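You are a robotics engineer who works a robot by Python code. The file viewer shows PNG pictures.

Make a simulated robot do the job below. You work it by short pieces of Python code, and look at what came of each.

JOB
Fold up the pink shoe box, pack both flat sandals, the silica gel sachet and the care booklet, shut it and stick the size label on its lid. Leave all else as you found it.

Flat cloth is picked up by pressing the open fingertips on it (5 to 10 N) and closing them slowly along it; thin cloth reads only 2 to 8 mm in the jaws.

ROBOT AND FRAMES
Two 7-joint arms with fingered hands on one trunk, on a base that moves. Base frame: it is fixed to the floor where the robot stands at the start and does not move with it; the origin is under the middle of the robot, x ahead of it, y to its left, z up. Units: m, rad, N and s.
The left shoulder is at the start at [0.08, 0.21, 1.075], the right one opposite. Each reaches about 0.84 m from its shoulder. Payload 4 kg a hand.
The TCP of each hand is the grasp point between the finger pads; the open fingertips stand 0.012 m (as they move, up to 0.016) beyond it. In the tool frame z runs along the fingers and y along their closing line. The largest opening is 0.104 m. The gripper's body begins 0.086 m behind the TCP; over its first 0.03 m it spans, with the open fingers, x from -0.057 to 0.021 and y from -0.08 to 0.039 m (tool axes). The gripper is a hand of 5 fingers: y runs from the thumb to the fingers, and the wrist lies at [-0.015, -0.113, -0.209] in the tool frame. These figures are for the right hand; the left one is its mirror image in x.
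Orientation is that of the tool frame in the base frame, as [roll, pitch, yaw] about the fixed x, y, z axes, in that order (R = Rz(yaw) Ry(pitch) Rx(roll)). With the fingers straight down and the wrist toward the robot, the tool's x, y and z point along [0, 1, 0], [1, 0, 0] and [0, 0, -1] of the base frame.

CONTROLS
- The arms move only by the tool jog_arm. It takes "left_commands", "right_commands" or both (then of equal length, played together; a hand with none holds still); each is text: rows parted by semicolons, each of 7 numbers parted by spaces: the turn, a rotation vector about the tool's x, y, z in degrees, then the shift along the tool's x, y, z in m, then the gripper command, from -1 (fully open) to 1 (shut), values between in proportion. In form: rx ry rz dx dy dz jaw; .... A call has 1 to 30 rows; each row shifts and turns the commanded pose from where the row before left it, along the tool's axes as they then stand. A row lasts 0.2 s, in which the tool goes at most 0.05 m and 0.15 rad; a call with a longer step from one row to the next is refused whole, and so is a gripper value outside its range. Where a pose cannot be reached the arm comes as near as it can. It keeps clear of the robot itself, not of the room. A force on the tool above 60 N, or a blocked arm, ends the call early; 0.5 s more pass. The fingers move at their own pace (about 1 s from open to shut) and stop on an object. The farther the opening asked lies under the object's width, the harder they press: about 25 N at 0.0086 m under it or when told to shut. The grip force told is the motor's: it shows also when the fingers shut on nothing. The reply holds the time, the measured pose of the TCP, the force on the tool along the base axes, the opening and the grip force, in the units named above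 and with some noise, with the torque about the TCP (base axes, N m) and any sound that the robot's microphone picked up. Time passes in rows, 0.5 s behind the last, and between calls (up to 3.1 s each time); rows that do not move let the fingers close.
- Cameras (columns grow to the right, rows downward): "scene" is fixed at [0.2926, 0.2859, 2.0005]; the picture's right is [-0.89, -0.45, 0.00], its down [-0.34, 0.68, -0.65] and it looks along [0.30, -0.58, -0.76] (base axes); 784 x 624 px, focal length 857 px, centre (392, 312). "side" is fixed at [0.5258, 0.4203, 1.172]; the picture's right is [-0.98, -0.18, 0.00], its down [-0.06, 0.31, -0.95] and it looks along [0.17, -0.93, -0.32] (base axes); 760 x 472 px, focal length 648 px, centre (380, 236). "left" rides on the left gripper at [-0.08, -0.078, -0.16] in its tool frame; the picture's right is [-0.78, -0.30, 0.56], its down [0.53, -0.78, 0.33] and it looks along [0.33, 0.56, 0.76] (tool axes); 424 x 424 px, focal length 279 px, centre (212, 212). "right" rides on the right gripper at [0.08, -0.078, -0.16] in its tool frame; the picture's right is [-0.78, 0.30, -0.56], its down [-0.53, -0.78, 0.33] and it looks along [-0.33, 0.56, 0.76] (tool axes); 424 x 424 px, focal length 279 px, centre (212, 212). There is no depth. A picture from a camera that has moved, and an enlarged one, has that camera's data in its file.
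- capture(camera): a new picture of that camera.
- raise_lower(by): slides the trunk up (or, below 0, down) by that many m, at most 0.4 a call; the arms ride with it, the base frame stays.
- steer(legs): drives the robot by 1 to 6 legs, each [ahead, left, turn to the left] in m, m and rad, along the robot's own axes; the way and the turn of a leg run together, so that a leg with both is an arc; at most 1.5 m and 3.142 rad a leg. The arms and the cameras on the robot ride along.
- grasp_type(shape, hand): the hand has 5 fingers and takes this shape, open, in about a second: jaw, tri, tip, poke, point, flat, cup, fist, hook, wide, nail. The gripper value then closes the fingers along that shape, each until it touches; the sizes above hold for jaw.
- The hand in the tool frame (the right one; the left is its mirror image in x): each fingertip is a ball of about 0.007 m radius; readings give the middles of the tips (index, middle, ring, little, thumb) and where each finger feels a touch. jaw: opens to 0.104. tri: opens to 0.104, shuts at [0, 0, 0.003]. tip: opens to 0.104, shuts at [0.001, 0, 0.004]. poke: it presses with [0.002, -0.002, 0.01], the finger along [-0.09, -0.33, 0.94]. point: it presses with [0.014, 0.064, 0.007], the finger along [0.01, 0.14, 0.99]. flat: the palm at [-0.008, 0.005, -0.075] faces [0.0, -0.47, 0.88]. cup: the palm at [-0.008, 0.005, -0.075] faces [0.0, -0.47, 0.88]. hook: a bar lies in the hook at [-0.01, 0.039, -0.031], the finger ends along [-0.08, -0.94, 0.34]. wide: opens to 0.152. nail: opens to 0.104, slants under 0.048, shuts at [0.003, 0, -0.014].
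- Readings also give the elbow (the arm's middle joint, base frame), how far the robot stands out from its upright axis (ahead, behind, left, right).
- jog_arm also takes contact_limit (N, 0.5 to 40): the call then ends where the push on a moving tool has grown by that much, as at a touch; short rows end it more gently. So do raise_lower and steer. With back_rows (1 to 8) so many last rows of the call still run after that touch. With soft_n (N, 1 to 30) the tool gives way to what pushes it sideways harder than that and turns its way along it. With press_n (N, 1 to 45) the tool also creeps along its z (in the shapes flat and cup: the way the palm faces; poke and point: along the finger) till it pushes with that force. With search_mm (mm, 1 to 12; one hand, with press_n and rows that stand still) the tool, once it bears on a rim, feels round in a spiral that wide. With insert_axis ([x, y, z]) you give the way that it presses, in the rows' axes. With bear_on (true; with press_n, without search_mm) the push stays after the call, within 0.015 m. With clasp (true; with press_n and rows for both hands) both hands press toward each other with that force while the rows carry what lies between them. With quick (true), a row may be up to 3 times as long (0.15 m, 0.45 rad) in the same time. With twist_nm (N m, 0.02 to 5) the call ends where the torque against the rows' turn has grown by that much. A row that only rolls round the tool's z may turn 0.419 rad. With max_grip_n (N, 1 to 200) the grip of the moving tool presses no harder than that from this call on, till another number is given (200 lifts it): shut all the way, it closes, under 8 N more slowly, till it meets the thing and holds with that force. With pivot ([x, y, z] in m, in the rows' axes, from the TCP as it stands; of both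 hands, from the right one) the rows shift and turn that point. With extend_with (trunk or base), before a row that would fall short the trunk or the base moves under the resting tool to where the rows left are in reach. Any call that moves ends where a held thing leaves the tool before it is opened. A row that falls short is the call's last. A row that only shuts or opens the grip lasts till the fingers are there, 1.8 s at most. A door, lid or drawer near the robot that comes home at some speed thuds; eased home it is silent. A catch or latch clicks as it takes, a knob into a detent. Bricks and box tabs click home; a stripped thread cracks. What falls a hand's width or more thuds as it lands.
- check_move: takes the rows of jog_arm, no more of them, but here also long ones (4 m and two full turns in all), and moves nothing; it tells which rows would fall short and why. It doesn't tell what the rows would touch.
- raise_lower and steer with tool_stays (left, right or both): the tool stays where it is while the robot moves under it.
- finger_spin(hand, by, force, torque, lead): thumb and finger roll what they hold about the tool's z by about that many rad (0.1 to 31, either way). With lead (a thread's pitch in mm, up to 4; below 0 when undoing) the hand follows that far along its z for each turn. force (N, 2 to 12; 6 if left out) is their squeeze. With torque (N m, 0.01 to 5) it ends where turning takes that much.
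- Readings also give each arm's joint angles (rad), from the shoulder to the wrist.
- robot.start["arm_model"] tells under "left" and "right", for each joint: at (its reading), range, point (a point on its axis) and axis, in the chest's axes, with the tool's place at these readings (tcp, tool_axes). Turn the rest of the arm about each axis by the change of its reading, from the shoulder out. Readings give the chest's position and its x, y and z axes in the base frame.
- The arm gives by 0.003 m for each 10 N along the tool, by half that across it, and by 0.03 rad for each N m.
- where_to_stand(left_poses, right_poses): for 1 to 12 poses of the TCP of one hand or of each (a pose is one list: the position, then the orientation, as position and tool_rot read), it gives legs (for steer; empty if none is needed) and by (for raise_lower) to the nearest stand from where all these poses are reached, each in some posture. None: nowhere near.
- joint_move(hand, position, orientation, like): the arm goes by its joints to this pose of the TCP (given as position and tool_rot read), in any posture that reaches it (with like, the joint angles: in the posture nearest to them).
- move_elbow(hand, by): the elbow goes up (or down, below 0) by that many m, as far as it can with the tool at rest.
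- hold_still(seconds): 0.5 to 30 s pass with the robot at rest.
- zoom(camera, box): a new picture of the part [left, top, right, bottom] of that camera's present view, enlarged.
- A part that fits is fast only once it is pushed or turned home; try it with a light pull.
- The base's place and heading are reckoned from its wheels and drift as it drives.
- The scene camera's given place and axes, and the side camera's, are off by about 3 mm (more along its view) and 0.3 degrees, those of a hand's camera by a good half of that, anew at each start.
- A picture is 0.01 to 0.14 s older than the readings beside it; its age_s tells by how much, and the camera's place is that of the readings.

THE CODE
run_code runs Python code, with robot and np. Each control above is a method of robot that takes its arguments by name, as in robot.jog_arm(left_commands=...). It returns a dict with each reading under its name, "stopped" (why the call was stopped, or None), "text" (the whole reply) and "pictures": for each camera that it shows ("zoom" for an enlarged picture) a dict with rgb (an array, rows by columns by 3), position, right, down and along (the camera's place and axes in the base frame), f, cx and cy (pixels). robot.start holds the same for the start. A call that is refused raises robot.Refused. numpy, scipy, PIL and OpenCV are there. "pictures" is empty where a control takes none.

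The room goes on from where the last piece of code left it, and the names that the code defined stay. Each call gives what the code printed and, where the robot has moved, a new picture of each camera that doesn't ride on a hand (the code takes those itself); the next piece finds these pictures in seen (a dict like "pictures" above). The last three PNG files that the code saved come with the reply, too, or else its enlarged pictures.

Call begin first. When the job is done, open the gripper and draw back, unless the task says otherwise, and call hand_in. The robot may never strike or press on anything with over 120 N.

Request:
begin()

```text
The code runs in /workdir/runs/start0.
clock: 0.0
left_position: [0.4259, -0.0418, 1.0207]
left_tool_rot: [-3.139, -0.003, 1.571]
left_wrist_force: [0.1, -0.7, 0.5]
left_moment: [-0.01, -0.02, 0.04]
left_finger_gap: 0.1038
left_grasp_force: 0.1
left_shape: jaw
left_fingertips: [[-0.006, 0.0579, 0.0026], [0.0107, 0.0587, 0.0038], [0.0285, 0.0603, -0.0004], [0.0435, 0.0567, -0.0192], [-0.0001, -0.0584, 0.002]]
left_joint angles: [-1.171, 1.243, 0.457, 1.709, -1.08, -2.012, -0.028]
left_elbow: [0.1787, -0.0532, 0.9629]
right_position: [0.3132, -0.4073, 1.0639]
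right_tool_rot: [-3.14, -0.001, 1.57]
right_wrist_force: [0.4, -0.3, 0.5]
right_moment: [0.01, -0.01, 0.02]
right_finger_gap: 0.1037
right_grasp_force: 0.0
right_shape: jaw
right_fingertips: [[0.0051, 0.0582, 0.0029], [-0.0104, 0.059, 0.0034], [-0.0282, 0.0593, -0.0003], [-0.0429, 0.0568, -0.019], [0.0001, -0.0582, 0.0021]]
right_joint angles: [1.583, 1.435, -0.489, 1.913, 1.618, -2.011, 0.237]
right_elbow: [0.0661, -0.5031, 1.0163]
trunk travel left (down, up): [-0.45, 0.39]
robot x, y, heading: [0.0005, -0.0004, -0.001]
stands out: [0.502, 0.27, 0.292, 0.563]
chest position: [0.0018, -0.002, 1.0746]
chest axes: [[1.0, 0.0, -0.0016], [0.0, 1.0, 0.002], [0.0016, -0.002, 1.0]]
at 0 s; pictures: scene, side
```

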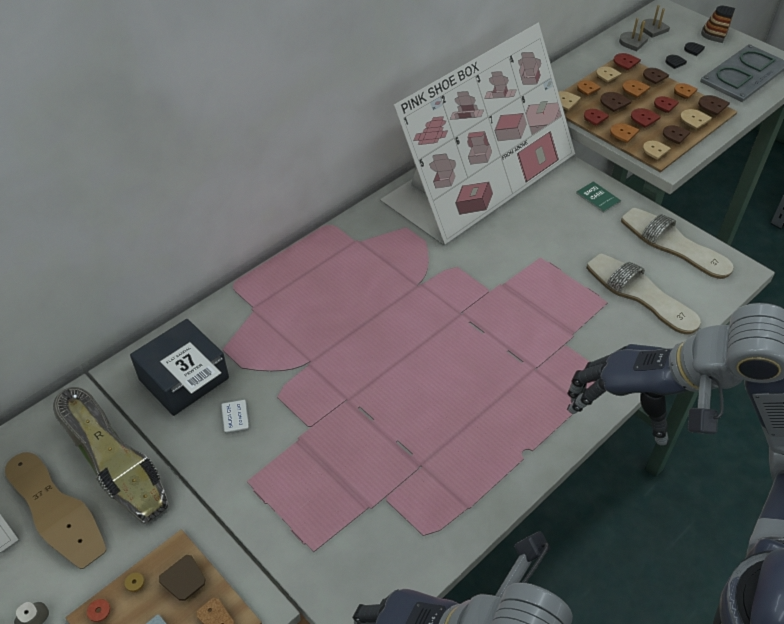

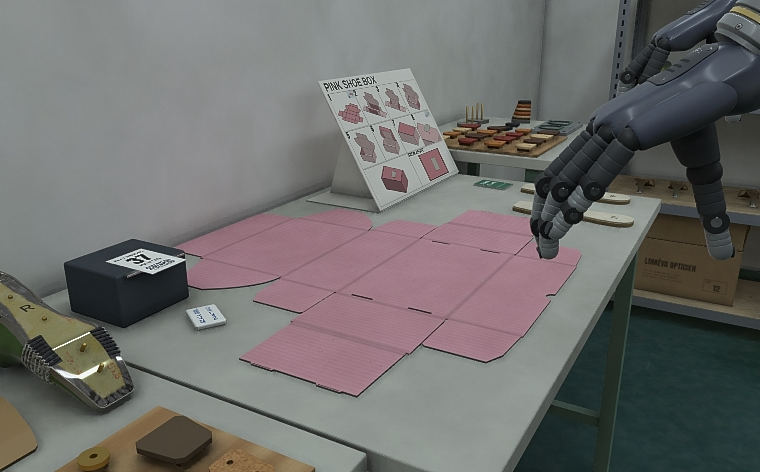

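```python
import numpy as np, cv2, os
from PIL import Image
print(robot.start.keys())
print(robot.start['arm_model'])
def sv(p,name):
    Image.fromarray(np.asarray(p['rgb']).astype(np.uint8)).save(name)
r=robot.zoom(camera='scene',box=[390,15,590,250]); print(r['pictures'].keys()); sv(r['pictures']['zoom'],'a.png'); print(r['text'])
r=robot.zoom(camera='scene',box=[395,60,495,160]); sv(r['pictures']['zoom'],'b.png')
r=robot.zoom(camera='scene',box=[470,30,570,130]); sv(r['pictures']['zoom'],'c.png')
```

```text
dict_keys(['stopped', 'text', 'clock', 'left_position', 'left_tool_rot', 'left_wrist_force', 'left_moment', 'left_finger_gap', 'left_grasp_force', 'left_shape', 'left_fingertips', 'left_joint angles', 'left_elbow', 'right_position', 'right_tool_rot', 'right_wrist_force', 'right_moment', 'right_finger_gap', 'right_grasp_force', 'right_shape', 'right_fingertips', 'right_joint angles', 'right_elbow', 'trunk travel left (down, up)', 'robot x, y, heading', 'stands out', 'chest position', 'chest axes', 'pictures', 'arm_model'])
{'left': {'at': [-1.17077, 1.24233, 0.45797, 1.70815, -1.08088, -2.01202, -0.0281], 'range': [[-1.8675, 1.8675], [-1.15192, 2.16421], [-2.56563, 2.56563], [0.03491, 2.56563], [-2.86234, 2.86234], [-2.00713, 2.00713], [-3.00197, 3.00197]], 'point': [[0.0782, 0.2123, 0.0698], [0.0783, 0.2122, -0.0002], [0.1115, 0.1337, -0.029], [0.1786, -0.0477, -0.1133], [0.2144, -0.0275, -0.0242], [0.3089, -0.0218, 0.1565], [0.3511, -0.022, 0.1007]], 'axis': [[-0.0016, 0.002, 1.0], [-0.9211, -0.3894, -0.0007], [-0.3691, 0.8725, 0.3203], [-0.7712, -0.4798, 0.4183], [-0.4632, -0.0277, -0.8858], [0.0223, -0.9996, 0.0196], [-0.6033, 0.0022, 0.7975]], 'slides': [False, False, False, False, False, False, False], 'tcp': [0.4227, -0.0374, -0.0525], 'tool_axes': [[0.0001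, 1.0, -0.0027], [1.0, -0.0001, 0.0019], [0.0019, -0.0027, -1.0]]}, 'right': {'at': [1.58301, 1.43396, -0.48922, 1.9134, 1.61827, -2.01132, 0.23789], 'range': [[-1.8675, 1.8675], [-1.15192, 2.16421], [-2.56563, 2.56563], [0.03491, 2.56563], [-2.86234, 2.86234], [-2.00713, 2.00713], [-3.00197, 3.00197]], 'point': [[0.0782, -0.2077, 0.0706], [0.0783, -0.2078, 0.0006], [0.0772, -0.297, -0.0114], [0.0654, -0.5026, -0.0572], [0.1051, -0.4624, 0.023], [0.1956, -0.4183, 0.2004], [0.2379, -0.4185, 0.1446]], 'axis': [[0.0016, -0.002, -1.0], [-0.9999, 0.0122, -0.0016], [-0.0119, -0.9909, -0.1344], [-0.8842, -0.0524, 0.4642], [0.4439, 0.2158, 0.8697], [0.1875, -0.9714, 0.1453], [0.6033, -0.0028, -0.7975]], 'slides': [False, False, False, False, False, False, False], 'tcp': [0.3095, -0.4041, -0.0087], 'tool_axes': [[0.0004, 1.0, -0.0033], [1.0, -0.0004, 0.0019], [0.0019, -0.0033, -1.0]]}}
dict_keys(['zoom'])
2.66 times; it has an f, cx and cy of its own
at 0 s; pictures: a.png, b.png, c.png
```

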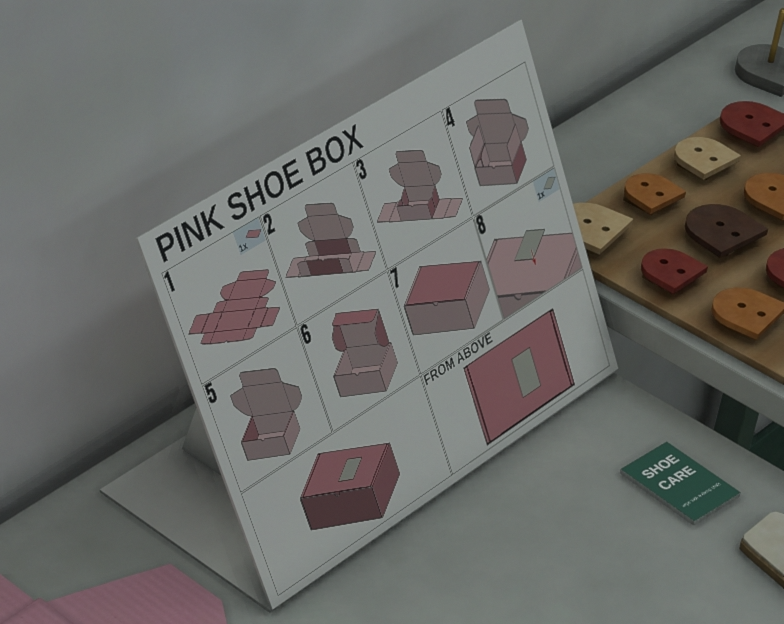

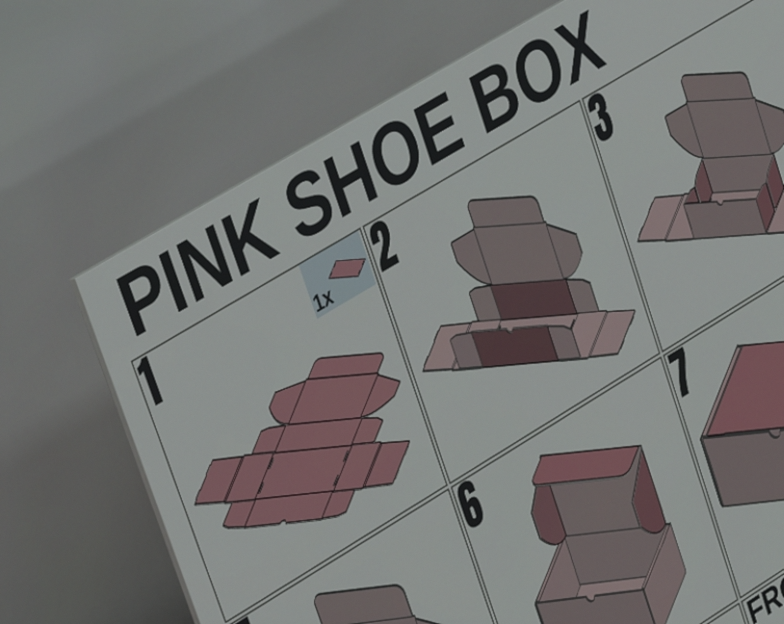

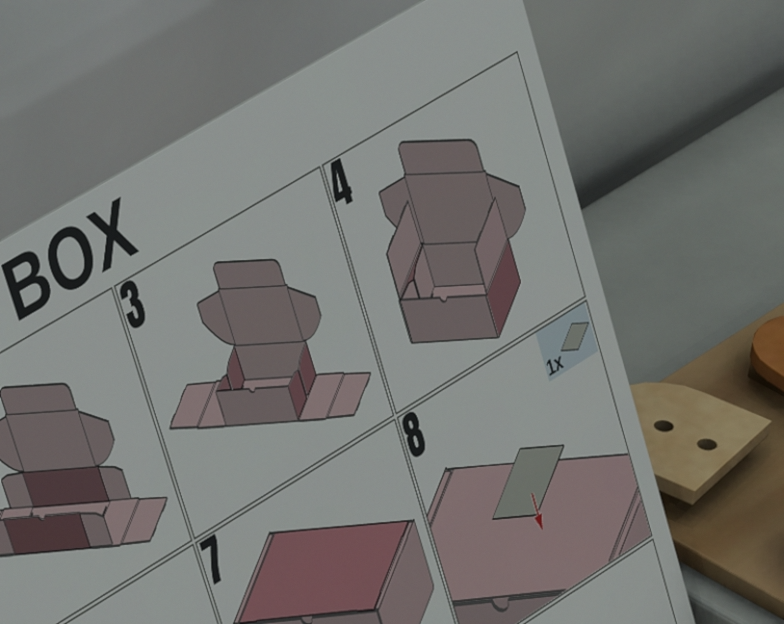

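```python
r=robot.zoom(camera='scene',box=[415,115,515,215]); sv(r['pictures']['zoom'],'a.png')
r=robot.zoom(camera='scene',box=[480,90,580,190]); sv(r['pictures']['zoom'],'b.png')
r=robot.zoom(camera='side',box=[315,65,465,215]); sv(r['pictures']['zoom'],'c.png')
```

```text
at 0 s; pictures: a.png, b.png, c.png
```

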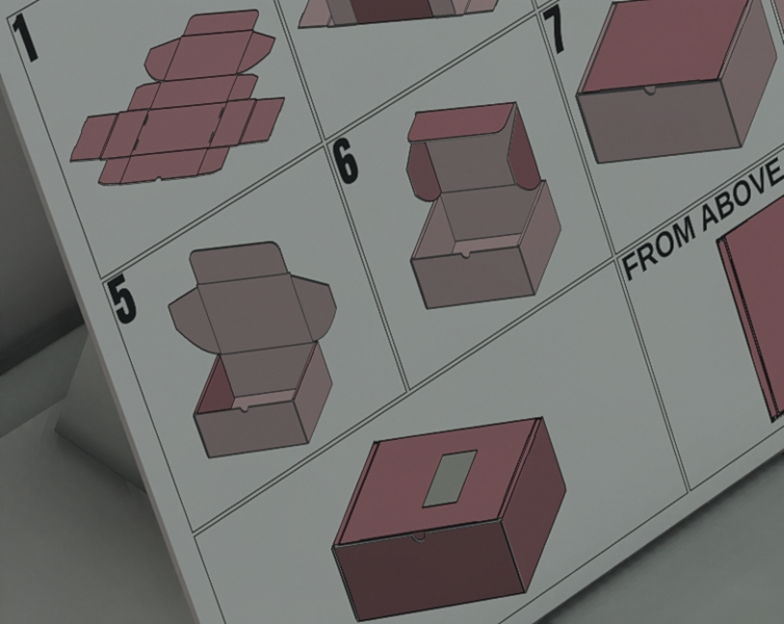

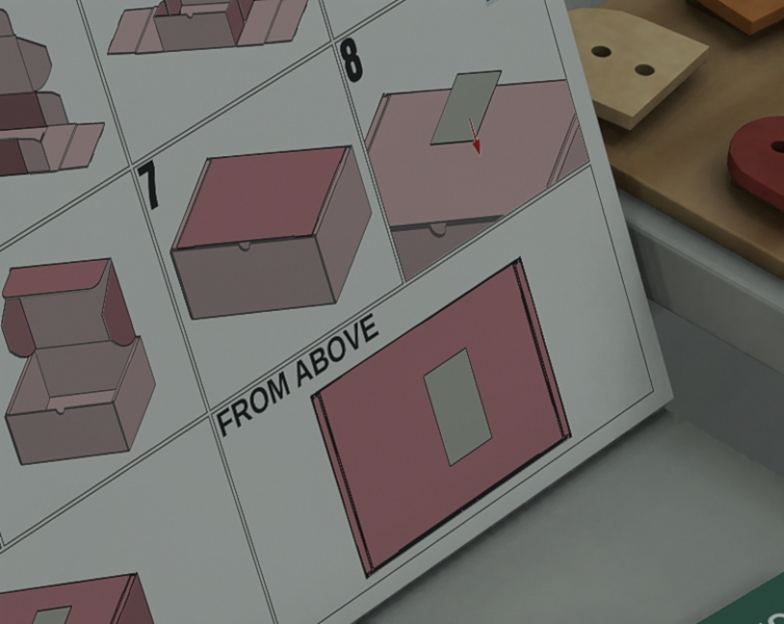

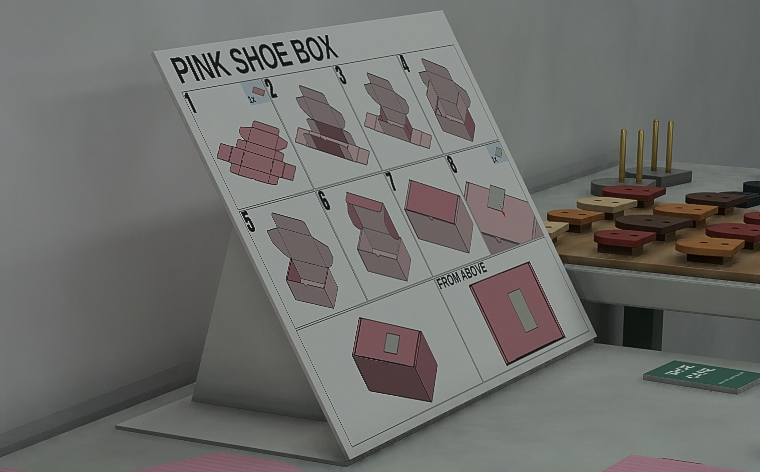

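```python
r=robot.zoom(camera='scene',box=[210,210,620,560]); sv(r['pictures']['zoom'],'a.png')
r=robot.zoom(camera='scene',box=[120,305,270,445]); sv(r['pictures']['zoom'],'b.png')
r=robot.zoom(camera='scene',box=[560,170,750,340]); sv(r['pictures']['zoom'],'c.png')
```

```text
at 0 s; pictures: a.png, b.png, c.png
```

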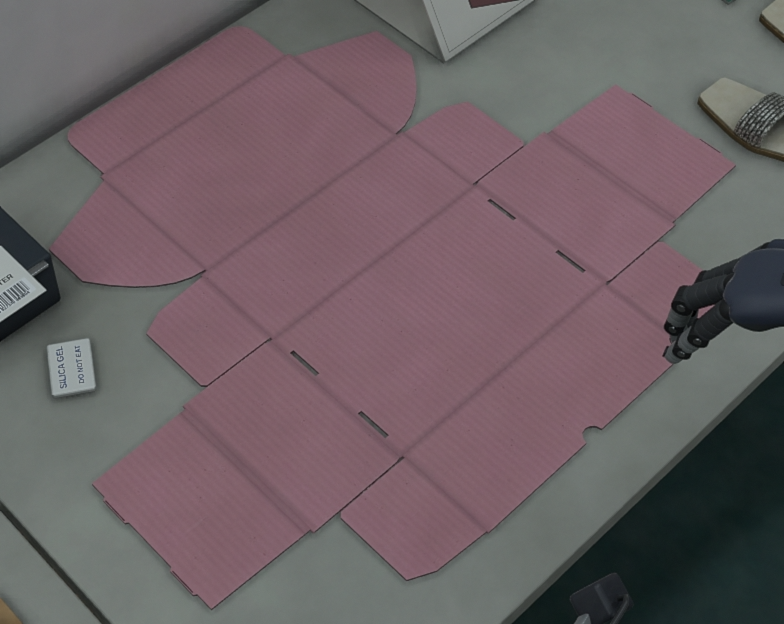

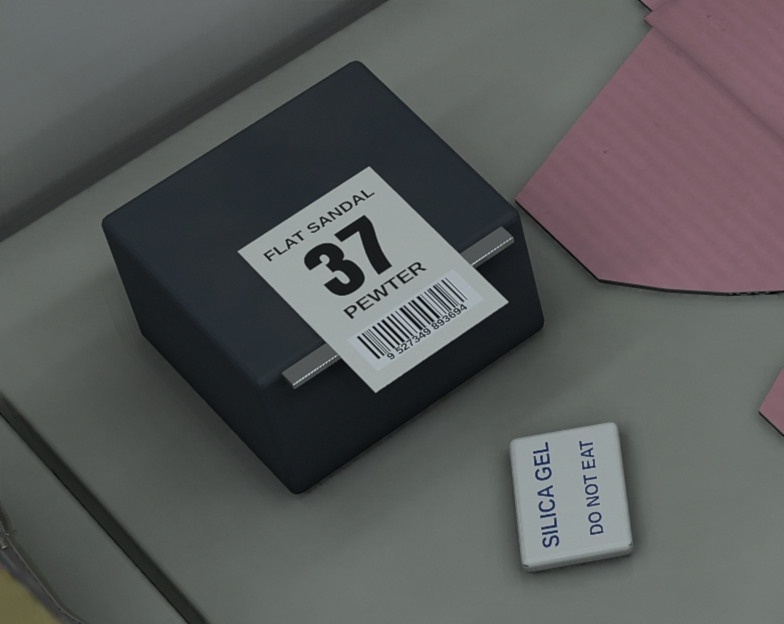

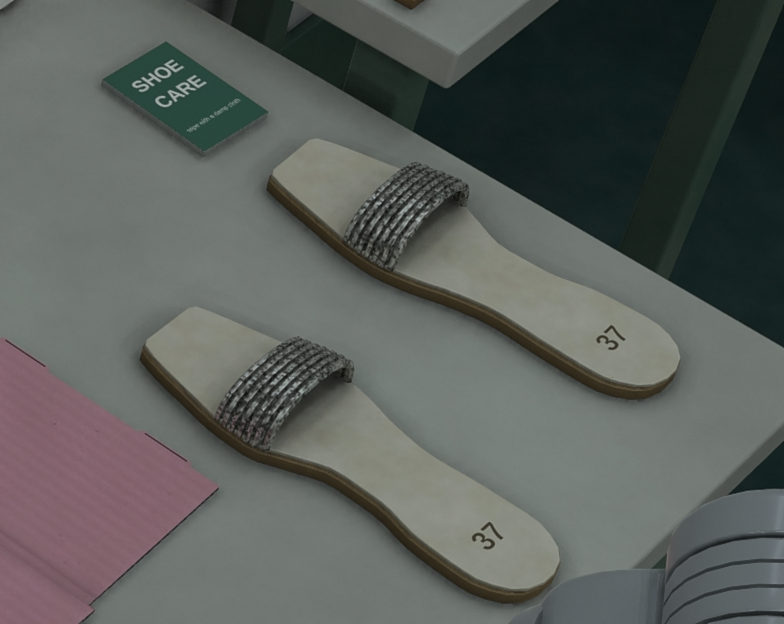

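```python
from scipy.spatial.transform import Rotation as Rot
from PIL import ImageDraw
np.set_printoptions(precision=4,suppress=True,linewidth=160)
def ray(p,u,v):
    d=np.array(p['along'])+np.array(p['right'])*(u-p['cx'])/p['f']+np.array(p['down'])*(v-p['cy'])/p['f']
    return np.array(p['position']),d/np.linalg.norm(d)
def onz(p,u,v,z):
    o,d=ray(p,u,v); return o+d*(z-o[2])/d[2]
def tri(*a):
    A=np.zeros((3,3));b=np.zeros(3);rs=[ray(*x) for x in a]
    for o,d in rs:
        M=np.eye(3)-np.outer(d,d);A+=M;b+=M@o
    X=np.linalg.solve(A,b)
    return X,[round(float(np.linalg.norm(np.cross(X-o,d))),4) for o,d in rs]
def proj(p,X):
    d=np.array(X)-np.array(p['position']);z=d@np.array(p['along'])
    return np.array([p['cx']+p['f']*(d@np.array(p['right']))/z,p['cy']+p['f']*(d@np.array(p['down']))/z])
def zm(cam,box,name=None):
    p=robot.zoom(camera=cam,box=[int(x) for x in box])['pictures']['zoom']
    if name: sv(p,name)
    return p
S0=robot.start['pictures']['scene'];D0=robot.start['pictures']['side']
for p in (S0,D0): print({k:v for k,v in p.items() if k!='rgb'})
zs=zm('scene',[210,210,620,560])
zd1=zm('side',[220,250,520,420],'a.png')
zd2=zm('side',[380,170,660,340],'b.png')
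zd3=zm('side',[50,190,330,360],'c.png')
```

```text
{'position': array([0.2926, 0.2859, 2.0005]), 'right': array([-0.8909, -0.4543,  0.    ]), 'down': array([-0.3444,  0.6755, -0.652 ]), 'along': array([ 0.2962, -0.5808, -0.7582]), 'f': 857.2, 'cx': 392.0, 'cy': 312.0, 'age_s': 0.085}
{'position': array([0.5258, 0.4203, 1.172 ]), 'right': array([-0.984 , -0.1784,  0.    ]), 'down': array([-0.057 ,  0.3141, -0.9477]), 'along': array([ 0.1691, -0.9325, -0.3192]), 'f': 648.4, 'cx': 380.0, 'cy': 236.0, 'age_s': 0.075}
at 0 s; pictures: a.png, b.png, c.png
```

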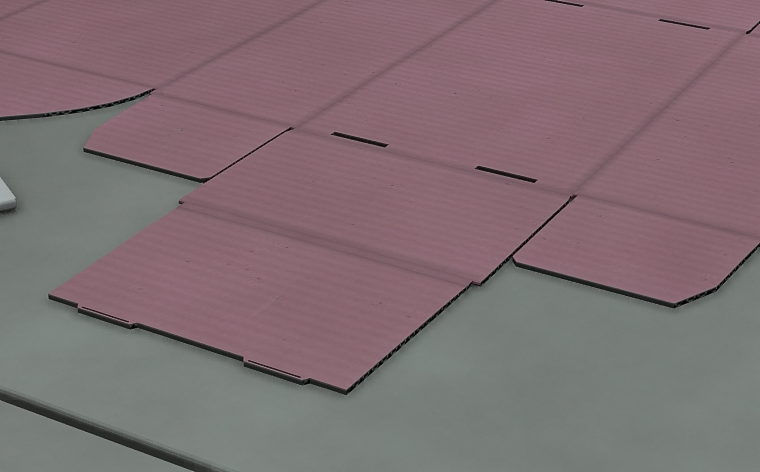

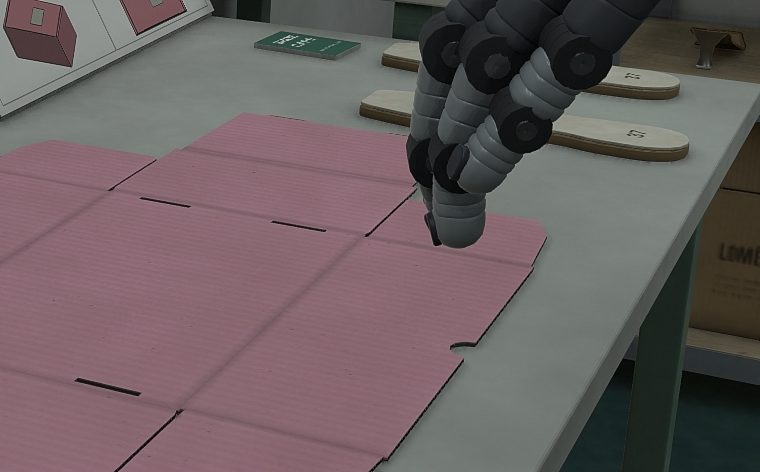

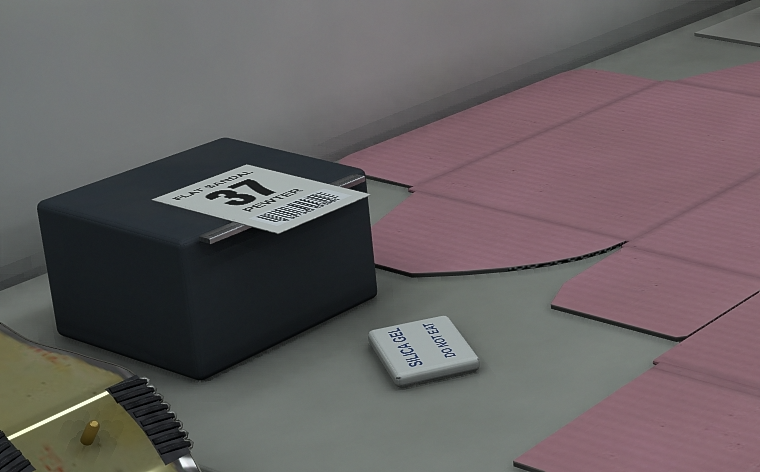

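```python
pairs={'FLcorner':((403,458),zd1,(574,196)),'BLcorner':((271,339),zd1,(292,128)),'Ltip_back':((93,486),zd1,(49,295)),'Ltip_front':((212,607),zd1,(347,391)),
'FRcorner':((607,283),zd2,(367,235)),'BRcorner':((476,183),zd2,(110,189)),'Rtip_back':((617,86),zd2,(243,113)),'lidL':((205,271),zd1,(154,90))}
for k,(a,p,b) in pairs.items():
    print(k,tri((zs,*a),(p,*b)))
```

```text
FLcorner (array([ 0.5765, -0.3707,  0.7885]), [0.0021, 0.0021])
BLcorner (array([ 0.7453, -0.4298,  0.7893]), [0.0014, 0.0014])
Ltip_back (array([ 0.8087, -0.2174,  0.7913]), [0.0012, 0.0012])
Ltip_front (array([ 0.6566, -0.1678,  0.7883]), [0.0009, 0.0009])
FRcorner (array([ 0.4823, -0.6403,  0.7889]), [0.0019, 0.0019])
BRcorner (array([ 0.6513, -0.7006,  0.7889]), [0.0023, 0.0023])
Rtip_back (array([ 0.571 , -0.9018,  0.7884]), [0.0033, 0.0033])
lidL (array([ 0.8432, -0.4717,  0.7892]), [0.001, 0.001])
at 0 s; pictures: none, as the robot has not moved
```

```python
ZT=0.789
c=[onz(zs,*a,ZT) for a in [(403,458),(271,339),(607,283),(476,183)]]
FL,BL,FR,BR=c
C0=np.mean(c,0)
ex=(BL-FL+BR-FR); ex/=np.linalg.norm(ex); ey=(FL-FR+BL-BR); ey/=np.linalg.norm(ey)
print(C0,ex,ey,np.degrees(np.arctan2(ex[1],ex[0])),np.degrees(np.arctan2(-ey[0],ey[1])))
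TH0=(np.arctan2(ex[1],ex[0])+np.arctan2(-ey[0],ey[1]))/2
def topview(p,C,th,xr,yr,z,s=1000,grid=0.05,name=None):
    # image: up = +x (box), left = +y (box)
    W=int((yr[1]-yr[0])*s);H=int((xr[1]-xr[0])*s)
    jj,ii=np.meshgrid(np.arange(W),np.arange(H))
    x=xr[1]-ii/s;y=yr[1]-jj/s
    X=np.stack([C[0]+x*np.cos(th)-y*np.sin(th),C[1]+x*np.sin(th)+y*np.cos(th),np.full(x.shape,z)],-1)-np.array(p['position'])
    zz=X@np.array(p['along'])
    u=p['cx']+p['f']*(X@np.array(p['right']))/zz;v=p['cy']+p['f']*(X@np.array(p['down']))/zz
    im=cv2.remap(np.asarray(p['rgb']).astype(np.uint8),(u-0.5).astype(np.float32),(v-0.5).astype(np.float32),cv2.INTER_CUBIC)
    im=Image.fromarray(im);d=ImageDraw.Draw(im,'RGBA')
    if grid:
        for g in np.arange(np.ceil(xr[0]/grid),np.floor(xr[1]/grid)+1)*grid:
            i=(xr[1]-g)*s;d.line([0,i,W,i],fill=(255,255,0,60));d.text((2,i),'%.2f'%g,fill=(255,255,0,255))
        for g in np.arange(np.ceil(yr[0]/grid),np.floor(yr[1]/grid)+1)*grid:
            j=(yr[1]-g)*s;d.line([j,0,j,H],fill=(255,255,0,60));d.text((j,2),'%.2f'%g,fill=(255,255,0,255))
    if name: im.save(name)
    return im
topview(zs,C0,TH0,(-0.3,0.5),(-0.45,0.45),ZT,1300,name='a.png')
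topview(S0,C0,TH0,(-0.4,0.6),(-0.8,0.8),ZT,800,grid=0.1,name='b.png')
```

```text
[ 0.6119 -0.5349  0.789 ] [ 0.9421 -0.3354  0.    ] [0.3304 0.9438 0.    ] -19.599283906720324 -19.294412205085568
at 0 s; pictures: a.png, b.png
```

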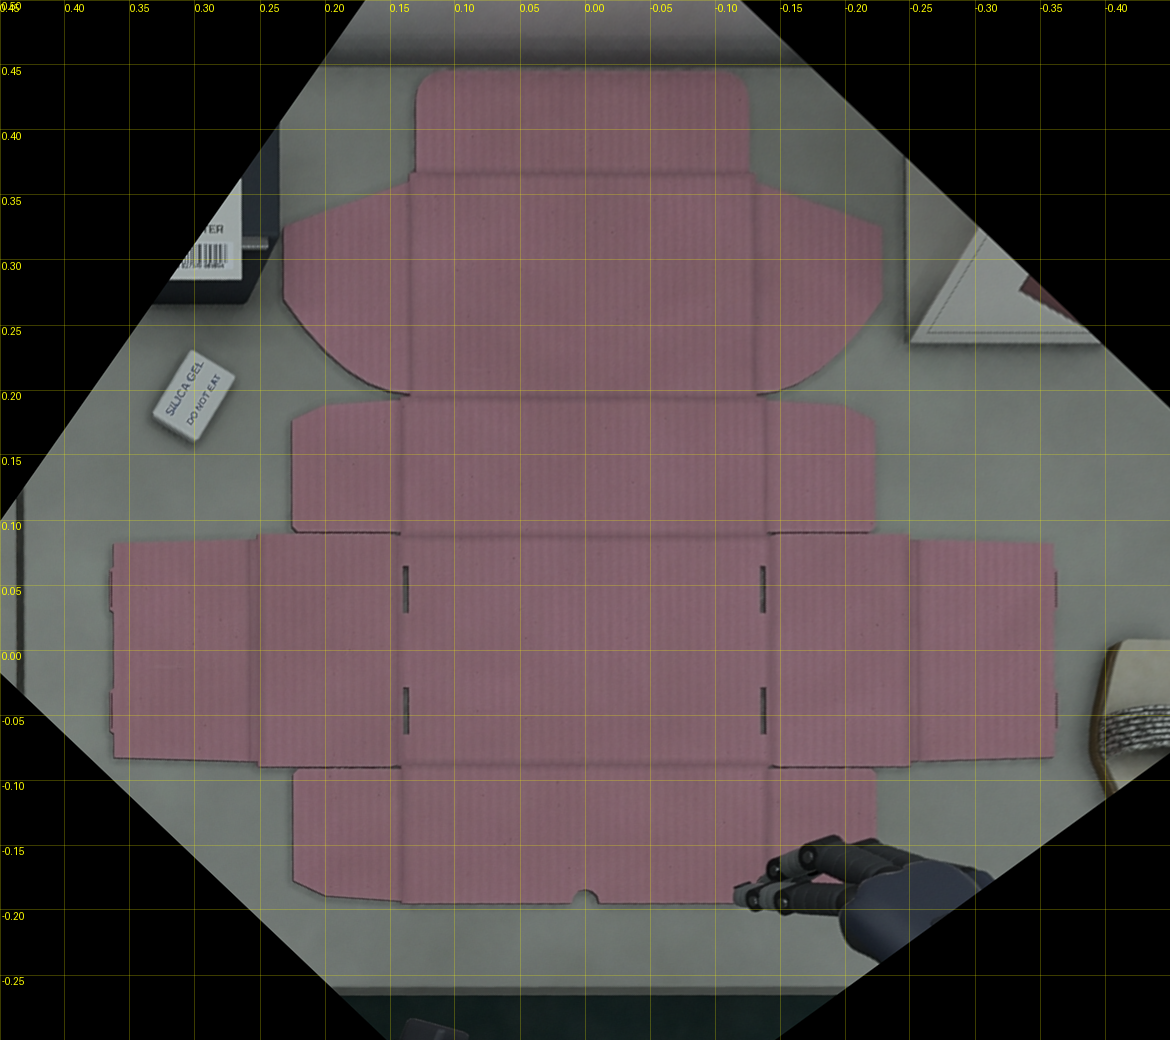

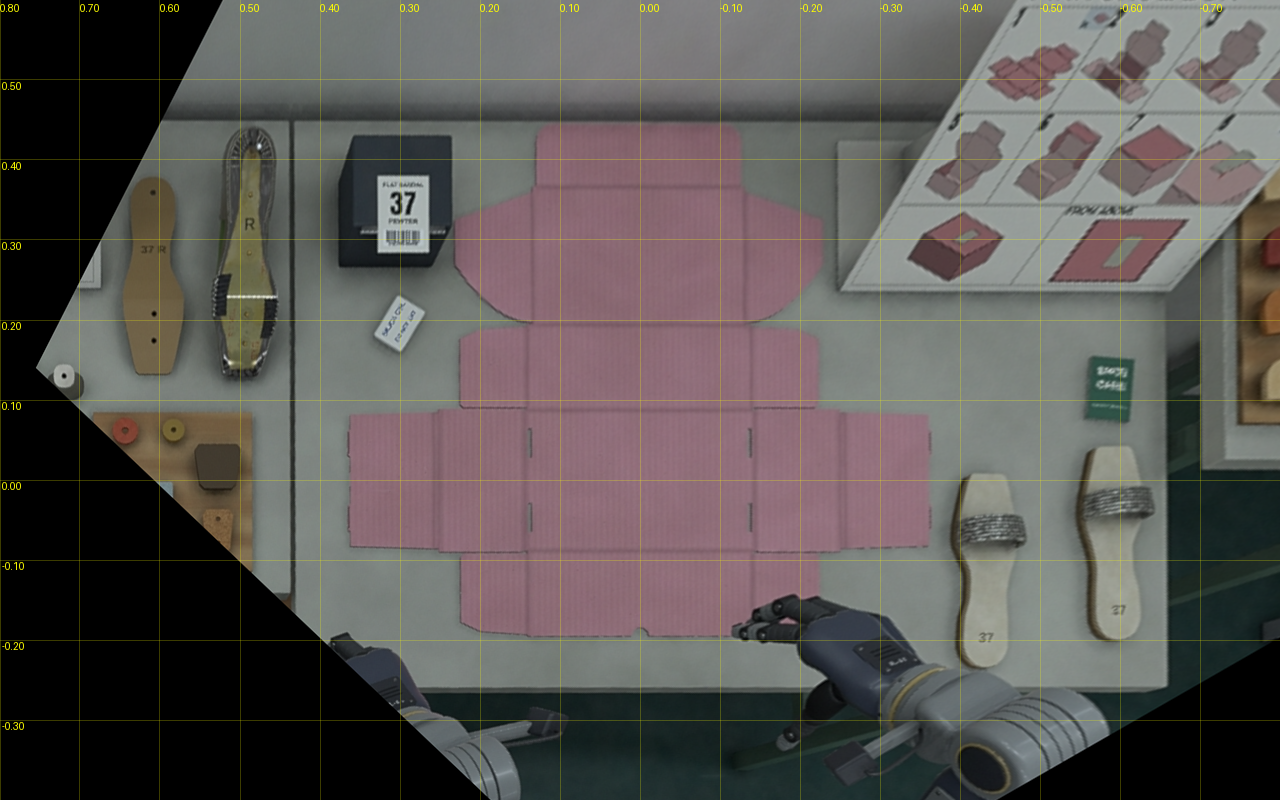

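```python
r=robot.grasp_type(shape='nail',hand='left'); print(r['text'])
zm('side',[480,30,760,290],'a.png')
r=robot.jog_arm(left_commands='0 0 0 0 0 0 0.3'); print(r['text']); print(r['pictures'].keys())
zm('side',[480,30,760,290],'b.png')
p=robot.capture(camera='left')['pictures']['left']; sv(p,'c.png')
```

```text
clock: 0.9
left_position: [0.4255, -0.042, 1.0205]
left_tool_rot: [-3.139, -0.003, 1.571]
left_wrist_force: [-0.7, 0.9, -0.1]
left_moment: [-0.02, 0.03, -0.02]
left_finger_gap: 0.1032
left_grasp_force: 0.0
left_shape: nail
left_fingertips: [[-0.0008, 0.0583, 0.003], [0.0085, -0.0033, -0.0436], [0.0247, -0.0076, -0.0498], [0.0371, -0.0081, -0.0551], [-0.0001, -0.0584, 0.002]]
left_joint angles: [-1.171, 1.243, 0.457, 1.707, -1.082, -2.012, -0.028]
left_elbow: [0.1787, -0.0532, 0.9629]
right_position: [0.3129, -0.4076, 1.0641]
right_tool_rot: [-3.14, -0.002, 1.57]
right_wrist_force: [-0.7, -0.3, 0.0]
right_moment: [0.02, -0.03, 0.03]
right_finger_gap: 0.1037
right_grasp_force: 0.0
right_shape: jaw
right_fingertips: [[0.0051, 0.0582, 0.0029], [-0.0104, 0.059, 0.0034], [-0.0282, 0.0593, -0.0003], [-0.0429, 0.0568, -0.019], [0.0001, -0.0582, 0.0021]]
right_joint angles: [1.583, 1.435, -0.489, 1.911, 1.62, -2.012, 0.237]
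right_elbow: [0.0661, -0.5031, 1.0163]
trunk travel left (down, up): [-0.45, 0.39]
robot x, y, heading: [0.0005, -0.0004, -0.001]
stands out: [0.493, 0.27, 0.292, 0.563]
chest position: [0.0018, -0.002, 1.0746]
chest axes: [[1.0, 0.0, -0.0016], [0.0, 1.0, 0.002], [0.0016, -0.002, 1.0]]
clock: 3.0
left_position: [0.4245, -0.0401, 1.0217]
left_tool_rot: [-3.139, -0.003, 1.571]
left_wrist_force: [1.0, -0.1, -0.3]
left_mean force: [-0.1, -0.06, -0.08]
left_moment: [0.0, 0.01, 0.01]
left_finger_gap: 0.0373
left_grasp_force: 0.1
left_shape: nail
left_fingertips: [[-0.0018, 0.0251, -0.0137], [0.0087, -0.0029, -0.0473], [0.0242, -0.0072, -0.0547], [0.0372, -0.0085, -0.0618], [-0.0014, -0.026, -0.0142]]
left_joint angles: [-1.171, 1.243, 0.456, 1.714, -1.084, -2.016, -0.031]
left_elbow: [0.1787, -0.0532, 0.9629]
right_position: [0.3129, -0.4076, 1.064]
right_tool_rot: [-3.14, -0.002, 1.57]
right_wrist_force: [1.0, 0.1, -0.3]
right_mean force: [0.18, 0.1, -0.04]
right_moment: [-0.01, 0.0, 0.0]
right_finger_gap: 0.1037
right_grasp_force: 0.0
right_shape: jaw
right_fingertips: [[0.0051, 0.0582, 0.0029], [-0.0104, 0.059, 0.0034], [-0.0282, 0.0593, -0.0003], [-0.0429, 0.0568, -0.019], [0.0001, -0.0582, 0.0021]]
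right_joint angles: [1.583, 1.435, -0.489, 1.911, 1.62, -2.012, 0.237]
right_elbow: [0.0661, -0.5031, 1.0163]
left joints allow a turn about the tool's z of: [1.047, -1.222]
trunk travel left (down, up): [-0.45, 0.39]
robot x, y, heading: [0.0005, -0.0004, -0.001]
stands out: [0.491, 0.27, 0.292, 0.563]
chest position: [0.0018, -0.002, 1.0746]
chest axes: [[1.0, 0.0, -0.0016], [0.0, 1.0, 0.002], [0.0016, -0.002, 1.0]]
dict_keys([])
at 3 s; pictures: scene, side, a.png, b.png, c.png
```

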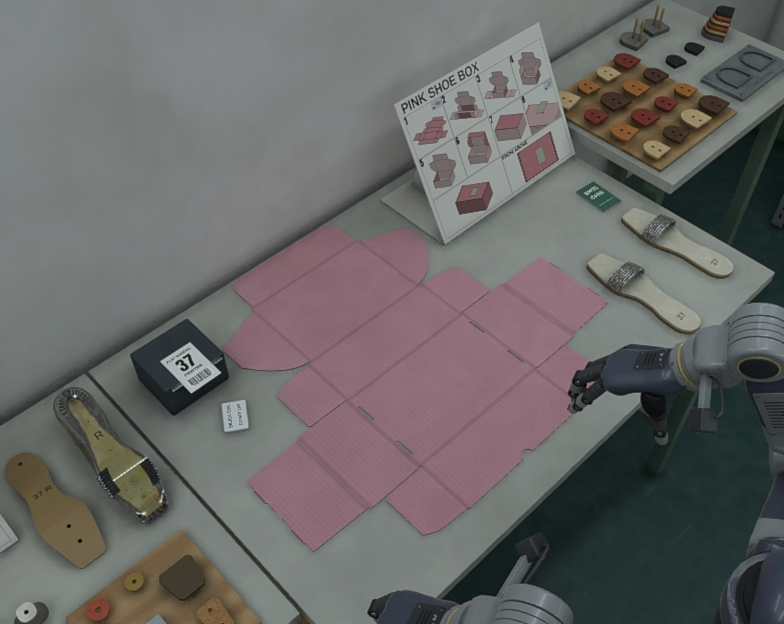

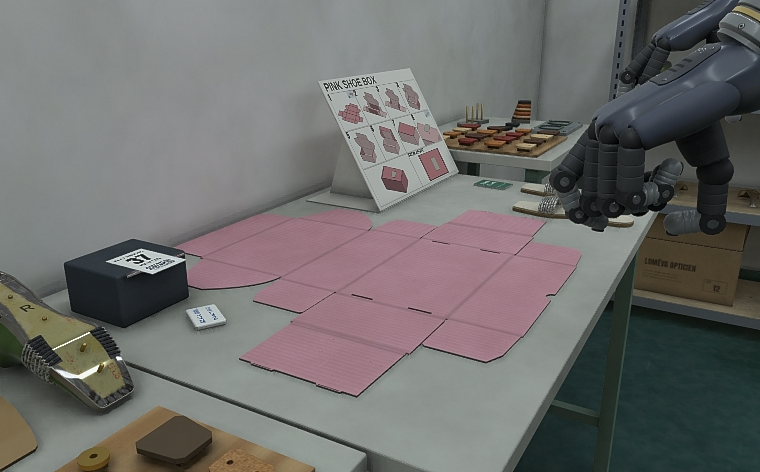

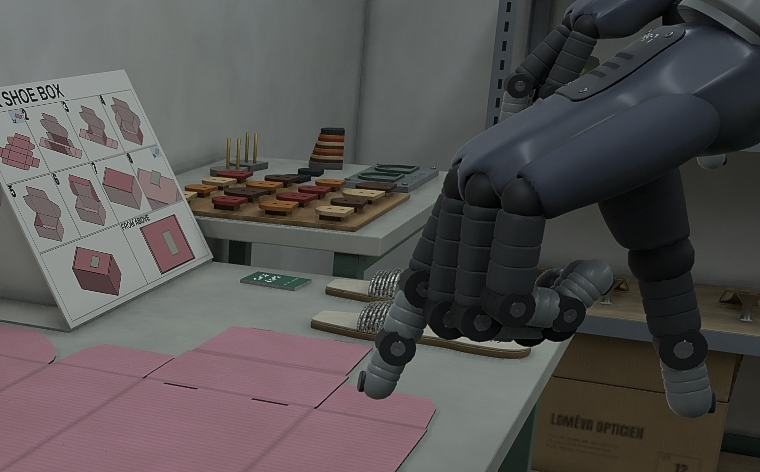

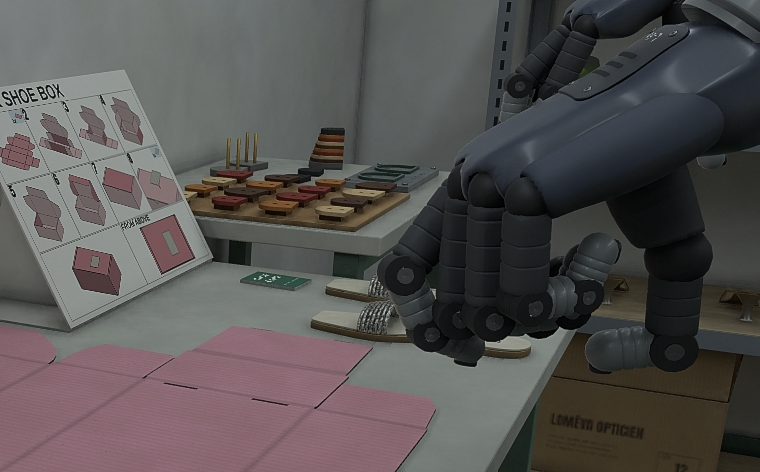

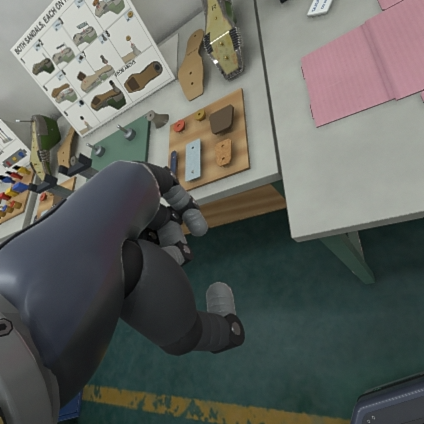

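```python
zm('side',[620,180,740,255],'a.png')
ims=[]
for sh in ['poke','point','flat','hook','tip','fist']:
    r=robot.grasp_type(shape=sh,hand='left'); print(sh,r['left_fingertips'],r['left_finger_gap'])
    ims.append(np.asarray(zm('side',[440,20,760,290])['rgb']))
Image.fromarray(np.vstack([np.hstack(ims[:2]),np.hstack(ims[2:4]),np.hstack(ims[4:])]).astype(np.uint8)).save('b.png')
r=robot.grasp_type(shape='jaw',hand='left')
```

```text
poke [[-0.0022, 0.0051, 0.0052], [0.009, -0.0026, -0.0424], [0.0253, -0.008, -0.0505], [0.0377, -0.0088, -0.055], [-0.0119, 0.0011, -0.038]] 0.0001
point [[-0.0135, 0.0641, -0.0012], [0.0103, -0.0086, -0.0522], [0.0245, -0.0106, -0.0591], [0.0383, -0.0115, -0.0605], [-0.0199, 0.0341, -0.0284]] 0.0001
flat [[-0.0123, 0.0926, -0.021], [0.0111, 0.1017, -0.0149], [0.0325, 0.0917, -0.0185], [0.0558, 0.065, -0.0269], [-0.0421, 0.0556, -0.0472]] 0.096
hook [[-0.0085, 0.0333, -0.0163], [0.0098, 0.039, -0.0092], [0.0298, 0.0352, -0.0135], [0.0481, 0.026, -0.0278], [-0.0476, 0.0504, -0.0418]] 0.0399
tip [[0.0006, 0.0583, 0.002], [0.009, -0.0031, -0.0445], [0.0246, -0.0054, -0.0495], [0.0371, -0.0075, -0.0571], [-0.0072, -0.0536, 0.0044]] 0.0935
fist [[-0.0054, -0.0062, -0.0536], [0.01, -0.0075, -0.0554], [0.0243, -0.0096, -0.0593], [0.0375, -0.0095, -0.0616], [-0.0203, 0.0209, -0.0196]] 0.0
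at 12 s; pictures: scene, side, a.png, b.png
```

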